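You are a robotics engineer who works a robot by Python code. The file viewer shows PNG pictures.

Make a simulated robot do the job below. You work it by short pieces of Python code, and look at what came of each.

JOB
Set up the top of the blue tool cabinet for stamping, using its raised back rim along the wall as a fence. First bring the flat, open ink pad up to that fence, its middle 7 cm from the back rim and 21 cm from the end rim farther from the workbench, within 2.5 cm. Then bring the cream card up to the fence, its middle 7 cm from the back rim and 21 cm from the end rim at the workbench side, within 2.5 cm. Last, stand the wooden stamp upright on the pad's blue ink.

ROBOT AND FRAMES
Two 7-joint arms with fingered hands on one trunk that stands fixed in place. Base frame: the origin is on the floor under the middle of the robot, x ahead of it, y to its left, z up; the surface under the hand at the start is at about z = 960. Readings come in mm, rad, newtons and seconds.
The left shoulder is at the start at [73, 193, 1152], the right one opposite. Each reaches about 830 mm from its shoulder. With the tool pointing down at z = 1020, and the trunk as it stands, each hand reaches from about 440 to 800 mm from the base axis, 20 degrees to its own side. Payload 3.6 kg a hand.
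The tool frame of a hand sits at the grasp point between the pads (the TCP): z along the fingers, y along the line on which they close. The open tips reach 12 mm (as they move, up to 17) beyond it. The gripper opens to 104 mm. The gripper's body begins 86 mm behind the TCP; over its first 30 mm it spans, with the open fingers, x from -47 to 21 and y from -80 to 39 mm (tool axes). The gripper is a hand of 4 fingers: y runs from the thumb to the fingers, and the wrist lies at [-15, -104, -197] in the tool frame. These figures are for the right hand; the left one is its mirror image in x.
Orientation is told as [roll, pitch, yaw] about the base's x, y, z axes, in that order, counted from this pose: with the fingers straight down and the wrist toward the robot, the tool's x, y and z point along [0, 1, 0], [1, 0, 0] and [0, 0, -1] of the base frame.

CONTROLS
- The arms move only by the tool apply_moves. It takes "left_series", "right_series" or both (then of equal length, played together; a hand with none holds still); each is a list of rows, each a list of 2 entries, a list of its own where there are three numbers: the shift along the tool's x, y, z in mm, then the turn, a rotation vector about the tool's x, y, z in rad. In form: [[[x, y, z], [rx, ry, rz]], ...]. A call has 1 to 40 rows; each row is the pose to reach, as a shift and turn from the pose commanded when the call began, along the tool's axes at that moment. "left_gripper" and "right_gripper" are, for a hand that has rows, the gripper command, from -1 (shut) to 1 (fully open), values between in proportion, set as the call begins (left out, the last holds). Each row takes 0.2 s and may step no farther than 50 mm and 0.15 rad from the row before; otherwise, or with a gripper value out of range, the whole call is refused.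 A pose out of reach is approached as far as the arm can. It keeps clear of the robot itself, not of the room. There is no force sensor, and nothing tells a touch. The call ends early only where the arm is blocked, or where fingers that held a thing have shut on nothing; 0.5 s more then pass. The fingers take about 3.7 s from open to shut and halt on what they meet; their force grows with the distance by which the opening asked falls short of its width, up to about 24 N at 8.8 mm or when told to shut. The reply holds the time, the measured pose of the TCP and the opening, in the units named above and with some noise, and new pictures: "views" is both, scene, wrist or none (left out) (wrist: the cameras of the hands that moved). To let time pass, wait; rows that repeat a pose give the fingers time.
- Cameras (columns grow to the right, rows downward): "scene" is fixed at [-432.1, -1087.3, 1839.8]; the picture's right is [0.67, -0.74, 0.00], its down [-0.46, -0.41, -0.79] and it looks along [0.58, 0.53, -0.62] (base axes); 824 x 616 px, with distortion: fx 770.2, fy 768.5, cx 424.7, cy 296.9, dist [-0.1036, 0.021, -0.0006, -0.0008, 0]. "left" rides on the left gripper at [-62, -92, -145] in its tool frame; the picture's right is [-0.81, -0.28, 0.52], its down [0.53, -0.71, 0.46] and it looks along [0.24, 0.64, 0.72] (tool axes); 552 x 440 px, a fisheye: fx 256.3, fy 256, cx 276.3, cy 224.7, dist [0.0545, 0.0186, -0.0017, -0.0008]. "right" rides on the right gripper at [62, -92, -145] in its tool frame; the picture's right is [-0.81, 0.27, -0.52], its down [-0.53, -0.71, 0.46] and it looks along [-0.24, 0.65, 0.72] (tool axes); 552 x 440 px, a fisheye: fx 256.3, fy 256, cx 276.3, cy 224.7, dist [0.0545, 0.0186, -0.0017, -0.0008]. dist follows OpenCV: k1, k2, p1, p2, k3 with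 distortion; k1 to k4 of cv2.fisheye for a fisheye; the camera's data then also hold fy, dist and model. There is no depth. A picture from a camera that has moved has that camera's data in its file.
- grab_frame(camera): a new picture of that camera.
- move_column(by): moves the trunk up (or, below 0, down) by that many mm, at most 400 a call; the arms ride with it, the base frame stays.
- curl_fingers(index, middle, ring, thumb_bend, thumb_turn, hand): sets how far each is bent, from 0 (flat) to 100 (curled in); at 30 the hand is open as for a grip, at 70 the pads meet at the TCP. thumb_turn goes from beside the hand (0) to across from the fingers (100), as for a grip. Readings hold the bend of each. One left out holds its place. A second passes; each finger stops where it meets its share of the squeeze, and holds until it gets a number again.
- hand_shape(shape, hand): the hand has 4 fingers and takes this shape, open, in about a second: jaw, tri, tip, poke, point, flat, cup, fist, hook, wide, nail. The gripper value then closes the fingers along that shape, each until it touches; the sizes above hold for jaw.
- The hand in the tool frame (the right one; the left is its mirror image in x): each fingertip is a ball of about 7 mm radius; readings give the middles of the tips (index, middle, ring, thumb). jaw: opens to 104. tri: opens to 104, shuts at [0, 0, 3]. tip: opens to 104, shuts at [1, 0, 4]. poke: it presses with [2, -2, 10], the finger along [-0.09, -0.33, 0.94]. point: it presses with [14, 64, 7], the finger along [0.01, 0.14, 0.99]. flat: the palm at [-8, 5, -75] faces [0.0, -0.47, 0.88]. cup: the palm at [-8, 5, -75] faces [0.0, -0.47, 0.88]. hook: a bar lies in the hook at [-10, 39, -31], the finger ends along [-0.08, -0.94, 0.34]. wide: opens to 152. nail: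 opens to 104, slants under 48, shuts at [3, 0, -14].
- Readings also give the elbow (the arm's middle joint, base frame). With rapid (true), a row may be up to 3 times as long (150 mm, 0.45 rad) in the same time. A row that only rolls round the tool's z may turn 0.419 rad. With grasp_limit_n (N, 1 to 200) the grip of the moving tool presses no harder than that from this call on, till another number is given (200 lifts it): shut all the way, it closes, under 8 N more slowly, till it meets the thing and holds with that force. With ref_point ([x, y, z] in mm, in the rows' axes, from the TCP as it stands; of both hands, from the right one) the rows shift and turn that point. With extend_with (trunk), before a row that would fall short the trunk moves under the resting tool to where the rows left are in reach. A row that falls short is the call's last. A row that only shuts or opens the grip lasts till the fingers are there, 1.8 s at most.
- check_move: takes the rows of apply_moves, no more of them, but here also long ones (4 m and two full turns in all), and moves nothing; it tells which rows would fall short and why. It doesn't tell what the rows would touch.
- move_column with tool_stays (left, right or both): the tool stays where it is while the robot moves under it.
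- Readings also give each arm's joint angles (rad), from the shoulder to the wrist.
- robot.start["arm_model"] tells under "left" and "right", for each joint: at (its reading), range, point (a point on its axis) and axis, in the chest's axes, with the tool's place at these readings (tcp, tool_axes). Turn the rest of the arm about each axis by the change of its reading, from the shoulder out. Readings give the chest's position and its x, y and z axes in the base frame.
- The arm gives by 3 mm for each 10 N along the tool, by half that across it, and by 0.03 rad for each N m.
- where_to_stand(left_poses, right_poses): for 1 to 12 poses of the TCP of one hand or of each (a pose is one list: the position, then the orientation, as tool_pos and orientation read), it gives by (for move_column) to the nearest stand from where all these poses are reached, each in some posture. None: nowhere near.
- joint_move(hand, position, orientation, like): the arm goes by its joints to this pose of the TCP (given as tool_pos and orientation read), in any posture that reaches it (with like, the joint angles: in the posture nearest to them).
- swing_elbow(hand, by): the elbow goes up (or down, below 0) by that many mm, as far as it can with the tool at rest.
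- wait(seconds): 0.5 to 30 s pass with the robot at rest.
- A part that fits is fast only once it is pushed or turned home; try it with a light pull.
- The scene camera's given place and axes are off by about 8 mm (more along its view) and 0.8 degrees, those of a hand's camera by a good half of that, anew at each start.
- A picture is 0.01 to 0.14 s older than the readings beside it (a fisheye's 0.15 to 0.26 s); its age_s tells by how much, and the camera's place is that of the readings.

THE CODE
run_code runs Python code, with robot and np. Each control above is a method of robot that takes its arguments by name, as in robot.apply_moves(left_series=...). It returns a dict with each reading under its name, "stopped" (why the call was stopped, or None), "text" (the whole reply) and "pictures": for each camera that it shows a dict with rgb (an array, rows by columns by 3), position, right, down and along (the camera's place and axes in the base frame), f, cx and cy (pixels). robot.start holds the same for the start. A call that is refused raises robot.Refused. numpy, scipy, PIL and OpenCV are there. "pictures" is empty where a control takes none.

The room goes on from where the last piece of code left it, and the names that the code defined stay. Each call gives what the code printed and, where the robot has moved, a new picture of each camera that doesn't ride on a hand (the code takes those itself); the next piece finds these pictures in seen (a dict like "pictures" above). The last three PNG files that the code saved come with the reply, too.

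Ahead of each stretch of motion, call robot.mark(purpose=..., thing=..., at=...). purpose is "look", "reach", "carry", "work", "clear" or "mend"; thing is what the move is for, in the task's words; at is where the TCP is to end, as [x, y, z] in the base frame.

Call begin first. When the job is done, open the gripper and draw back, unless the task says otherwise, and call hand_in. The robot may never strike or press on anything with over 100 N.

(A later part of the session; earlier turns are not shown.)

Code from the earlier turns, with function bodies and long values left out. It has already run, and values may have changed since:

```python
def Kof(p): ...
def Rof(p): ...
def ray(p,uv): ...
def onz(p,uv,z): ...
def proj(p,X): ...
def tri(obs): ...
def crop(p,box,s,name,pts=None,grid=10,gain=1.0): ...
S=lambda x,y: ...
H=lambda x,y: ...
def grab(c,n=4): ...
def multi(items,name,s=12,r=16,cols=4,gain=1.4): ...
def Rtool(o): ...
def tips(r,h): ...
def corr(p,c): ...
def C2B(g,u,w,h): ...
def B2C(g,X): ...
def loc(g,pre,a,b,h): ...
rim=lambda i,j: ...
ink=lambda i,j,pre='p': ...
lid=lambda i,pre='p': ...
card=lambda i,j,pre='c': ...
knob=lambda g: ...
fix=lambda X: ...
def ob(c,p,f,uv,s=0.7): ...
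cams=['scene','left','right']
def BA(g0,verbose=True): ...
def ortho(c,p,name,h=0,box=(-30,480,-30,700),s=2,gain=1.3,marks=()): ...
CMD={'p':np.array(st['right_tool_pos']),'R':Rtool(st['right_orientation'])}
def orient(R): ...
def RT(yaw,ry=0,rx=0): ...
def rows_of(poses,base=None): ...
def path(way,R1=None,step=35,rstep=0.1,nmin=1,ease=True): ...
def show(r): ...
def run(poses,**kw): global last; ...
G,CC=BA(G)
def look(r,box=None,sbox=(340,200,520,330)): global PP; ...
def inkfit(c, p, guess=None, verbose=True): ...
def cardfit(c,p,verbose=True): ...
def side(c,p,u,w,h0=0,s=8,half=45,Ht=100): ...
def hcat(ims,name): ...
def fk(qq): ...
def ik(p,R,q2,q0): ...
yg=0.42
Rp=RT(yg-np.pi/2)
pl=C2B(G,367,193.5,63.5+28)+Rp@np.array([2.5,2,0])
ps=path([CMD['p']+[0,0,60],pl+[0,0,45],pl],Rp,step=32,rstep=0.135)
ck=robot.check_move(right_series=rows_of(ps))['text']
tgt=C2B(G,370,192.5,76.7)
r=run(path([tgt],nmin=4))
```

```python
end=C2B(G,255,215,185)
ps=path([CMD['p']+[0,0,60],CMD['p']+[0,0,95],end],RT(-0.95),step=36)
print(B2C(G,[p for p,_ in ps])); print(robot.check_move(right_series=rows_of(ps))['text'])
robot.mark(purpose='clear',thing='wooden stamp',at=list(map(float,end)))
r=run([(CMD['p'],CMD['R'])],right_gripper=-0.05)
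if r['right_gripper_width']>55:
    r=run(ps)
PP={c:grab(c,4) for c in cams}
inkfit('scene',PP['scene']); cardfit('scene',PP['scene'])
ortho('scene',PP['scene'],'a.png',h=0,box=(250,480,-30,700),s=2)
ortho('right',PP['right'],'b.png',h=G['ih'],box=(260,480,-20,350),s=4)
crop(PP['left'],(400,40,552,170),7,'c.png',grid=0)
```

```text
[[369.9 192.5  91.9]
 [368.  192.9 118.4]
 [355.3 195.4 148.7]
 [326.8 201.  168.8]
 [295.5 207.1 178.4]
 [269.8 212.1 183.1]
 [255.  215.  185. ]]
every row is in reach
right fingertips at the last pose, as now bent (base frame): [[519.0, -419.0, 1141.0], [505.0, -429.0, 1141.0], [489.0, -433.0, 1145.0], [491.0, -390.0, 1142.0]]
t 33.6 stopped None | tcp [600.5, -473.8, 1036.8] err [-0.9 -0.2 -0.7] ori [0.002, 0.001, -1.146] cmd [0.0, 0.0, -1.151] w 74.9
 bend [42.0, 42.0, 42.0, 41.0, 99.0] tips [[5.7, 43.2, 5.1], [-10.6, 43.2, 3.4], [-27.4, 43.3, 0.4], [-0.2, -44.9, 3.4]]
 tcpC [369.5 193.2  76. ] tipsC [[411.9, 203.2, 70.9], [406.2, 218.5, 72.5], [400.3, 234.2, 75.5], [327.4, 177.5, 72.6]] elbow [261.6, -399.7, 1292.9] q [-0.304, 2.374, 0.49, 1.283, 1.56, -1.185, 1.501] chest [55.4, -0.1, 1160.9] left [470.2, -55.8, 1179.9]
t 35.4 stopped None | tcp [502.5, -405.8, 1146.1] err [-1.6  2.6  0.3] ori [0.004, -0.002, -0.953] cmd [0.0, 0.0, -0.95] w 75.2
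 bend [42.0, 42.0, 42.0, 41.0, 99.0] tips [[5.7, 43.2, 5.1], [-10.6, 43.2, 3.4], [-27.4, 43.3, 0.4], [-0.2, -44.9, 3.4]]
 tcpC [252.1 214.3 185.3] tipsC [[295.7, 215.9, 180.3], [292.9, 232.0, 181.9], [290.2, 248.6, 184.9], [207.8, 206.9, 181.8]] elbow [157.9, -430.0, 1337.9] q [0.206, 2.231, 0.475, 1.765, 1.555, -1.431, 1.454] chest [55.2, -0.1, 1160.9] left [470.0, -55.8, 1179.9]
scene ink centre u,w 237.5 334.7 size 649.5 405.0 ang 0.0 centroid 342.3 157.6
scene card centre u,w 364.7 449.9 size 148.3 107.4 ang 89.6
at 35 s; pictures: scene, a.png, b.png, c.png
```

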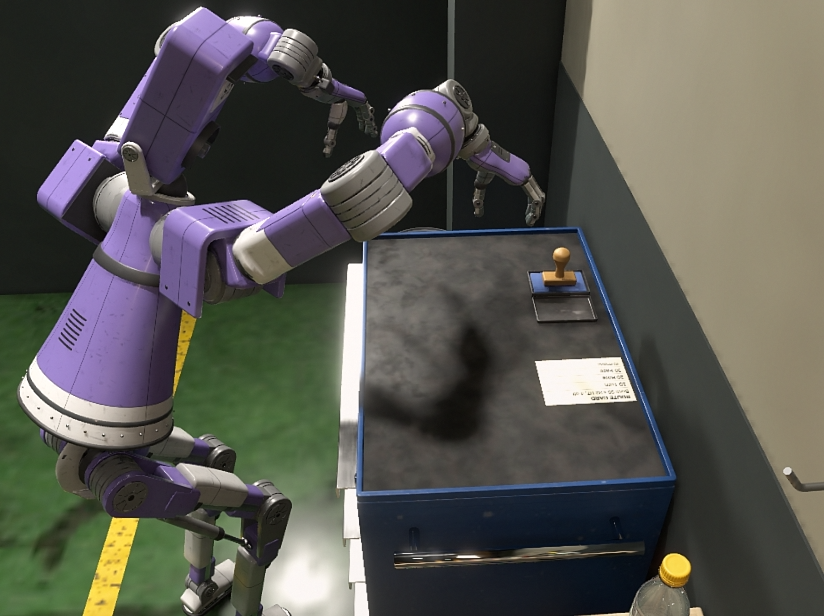

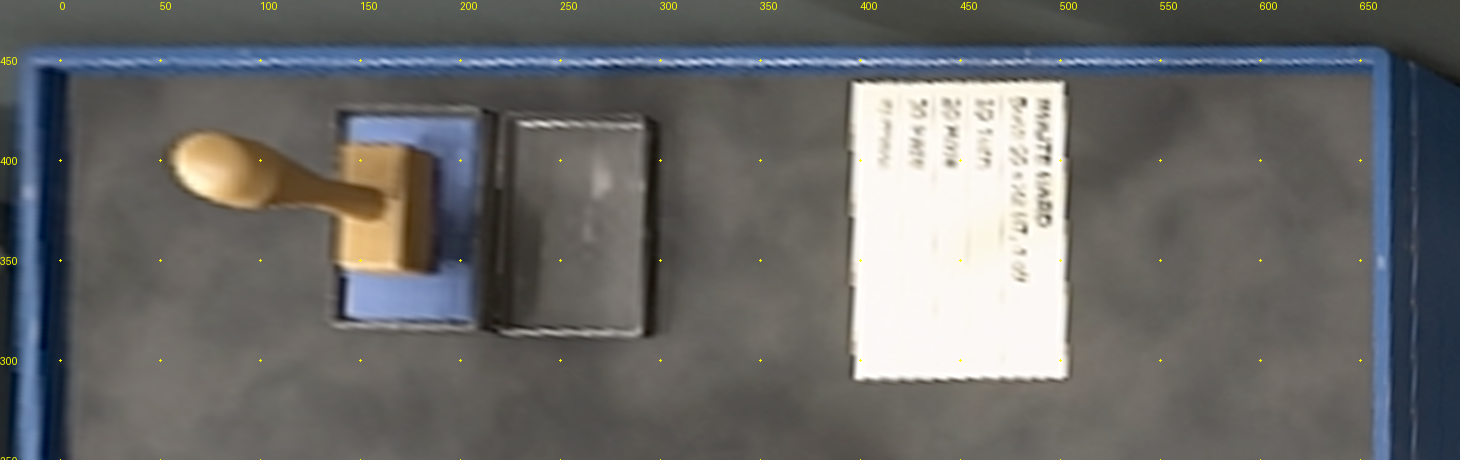

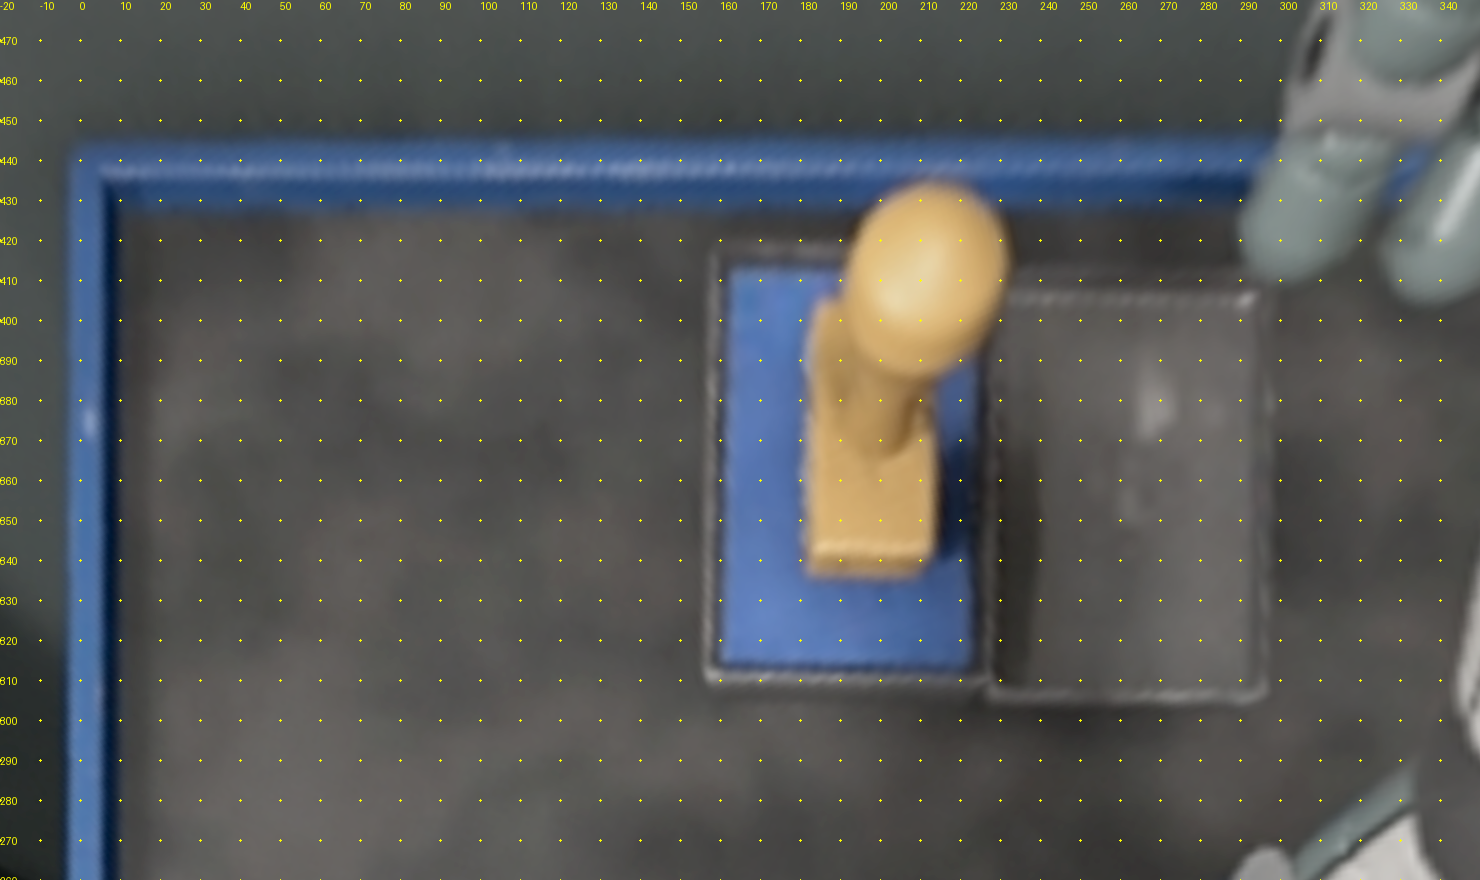

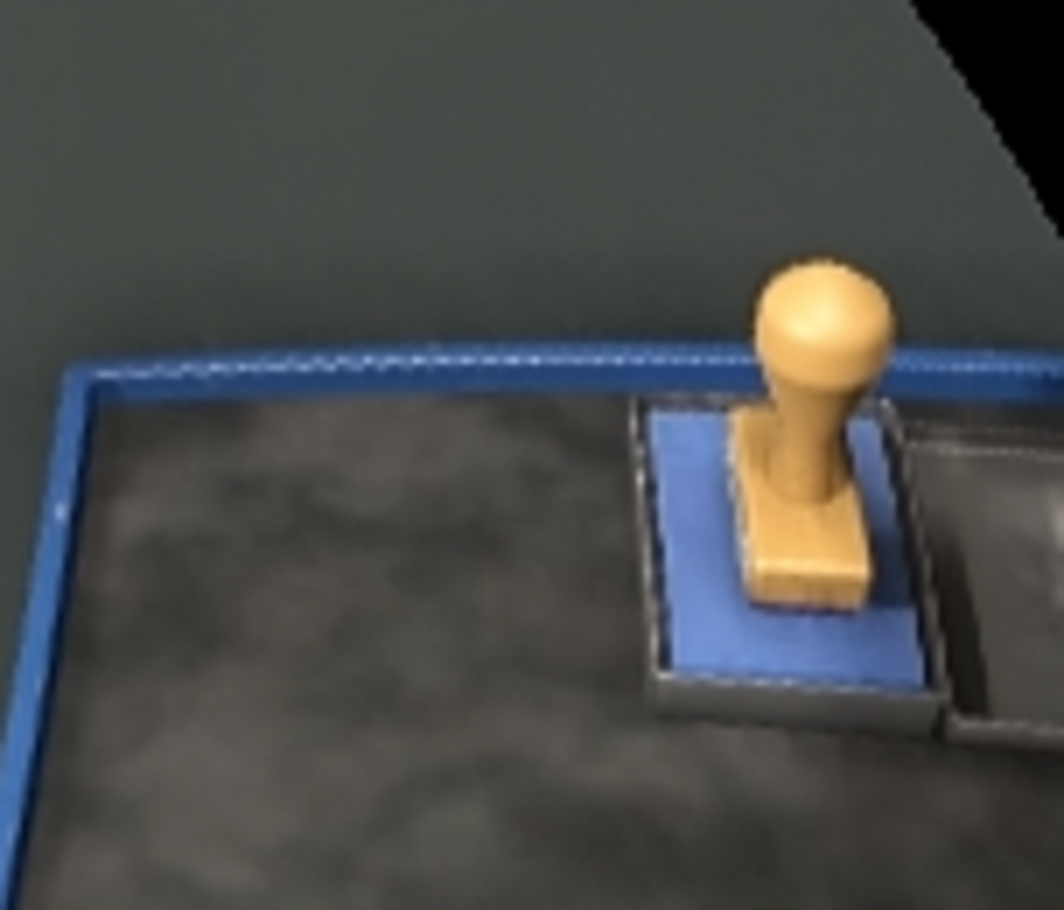

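Request:
hand_in()

```text
Handed in.
```

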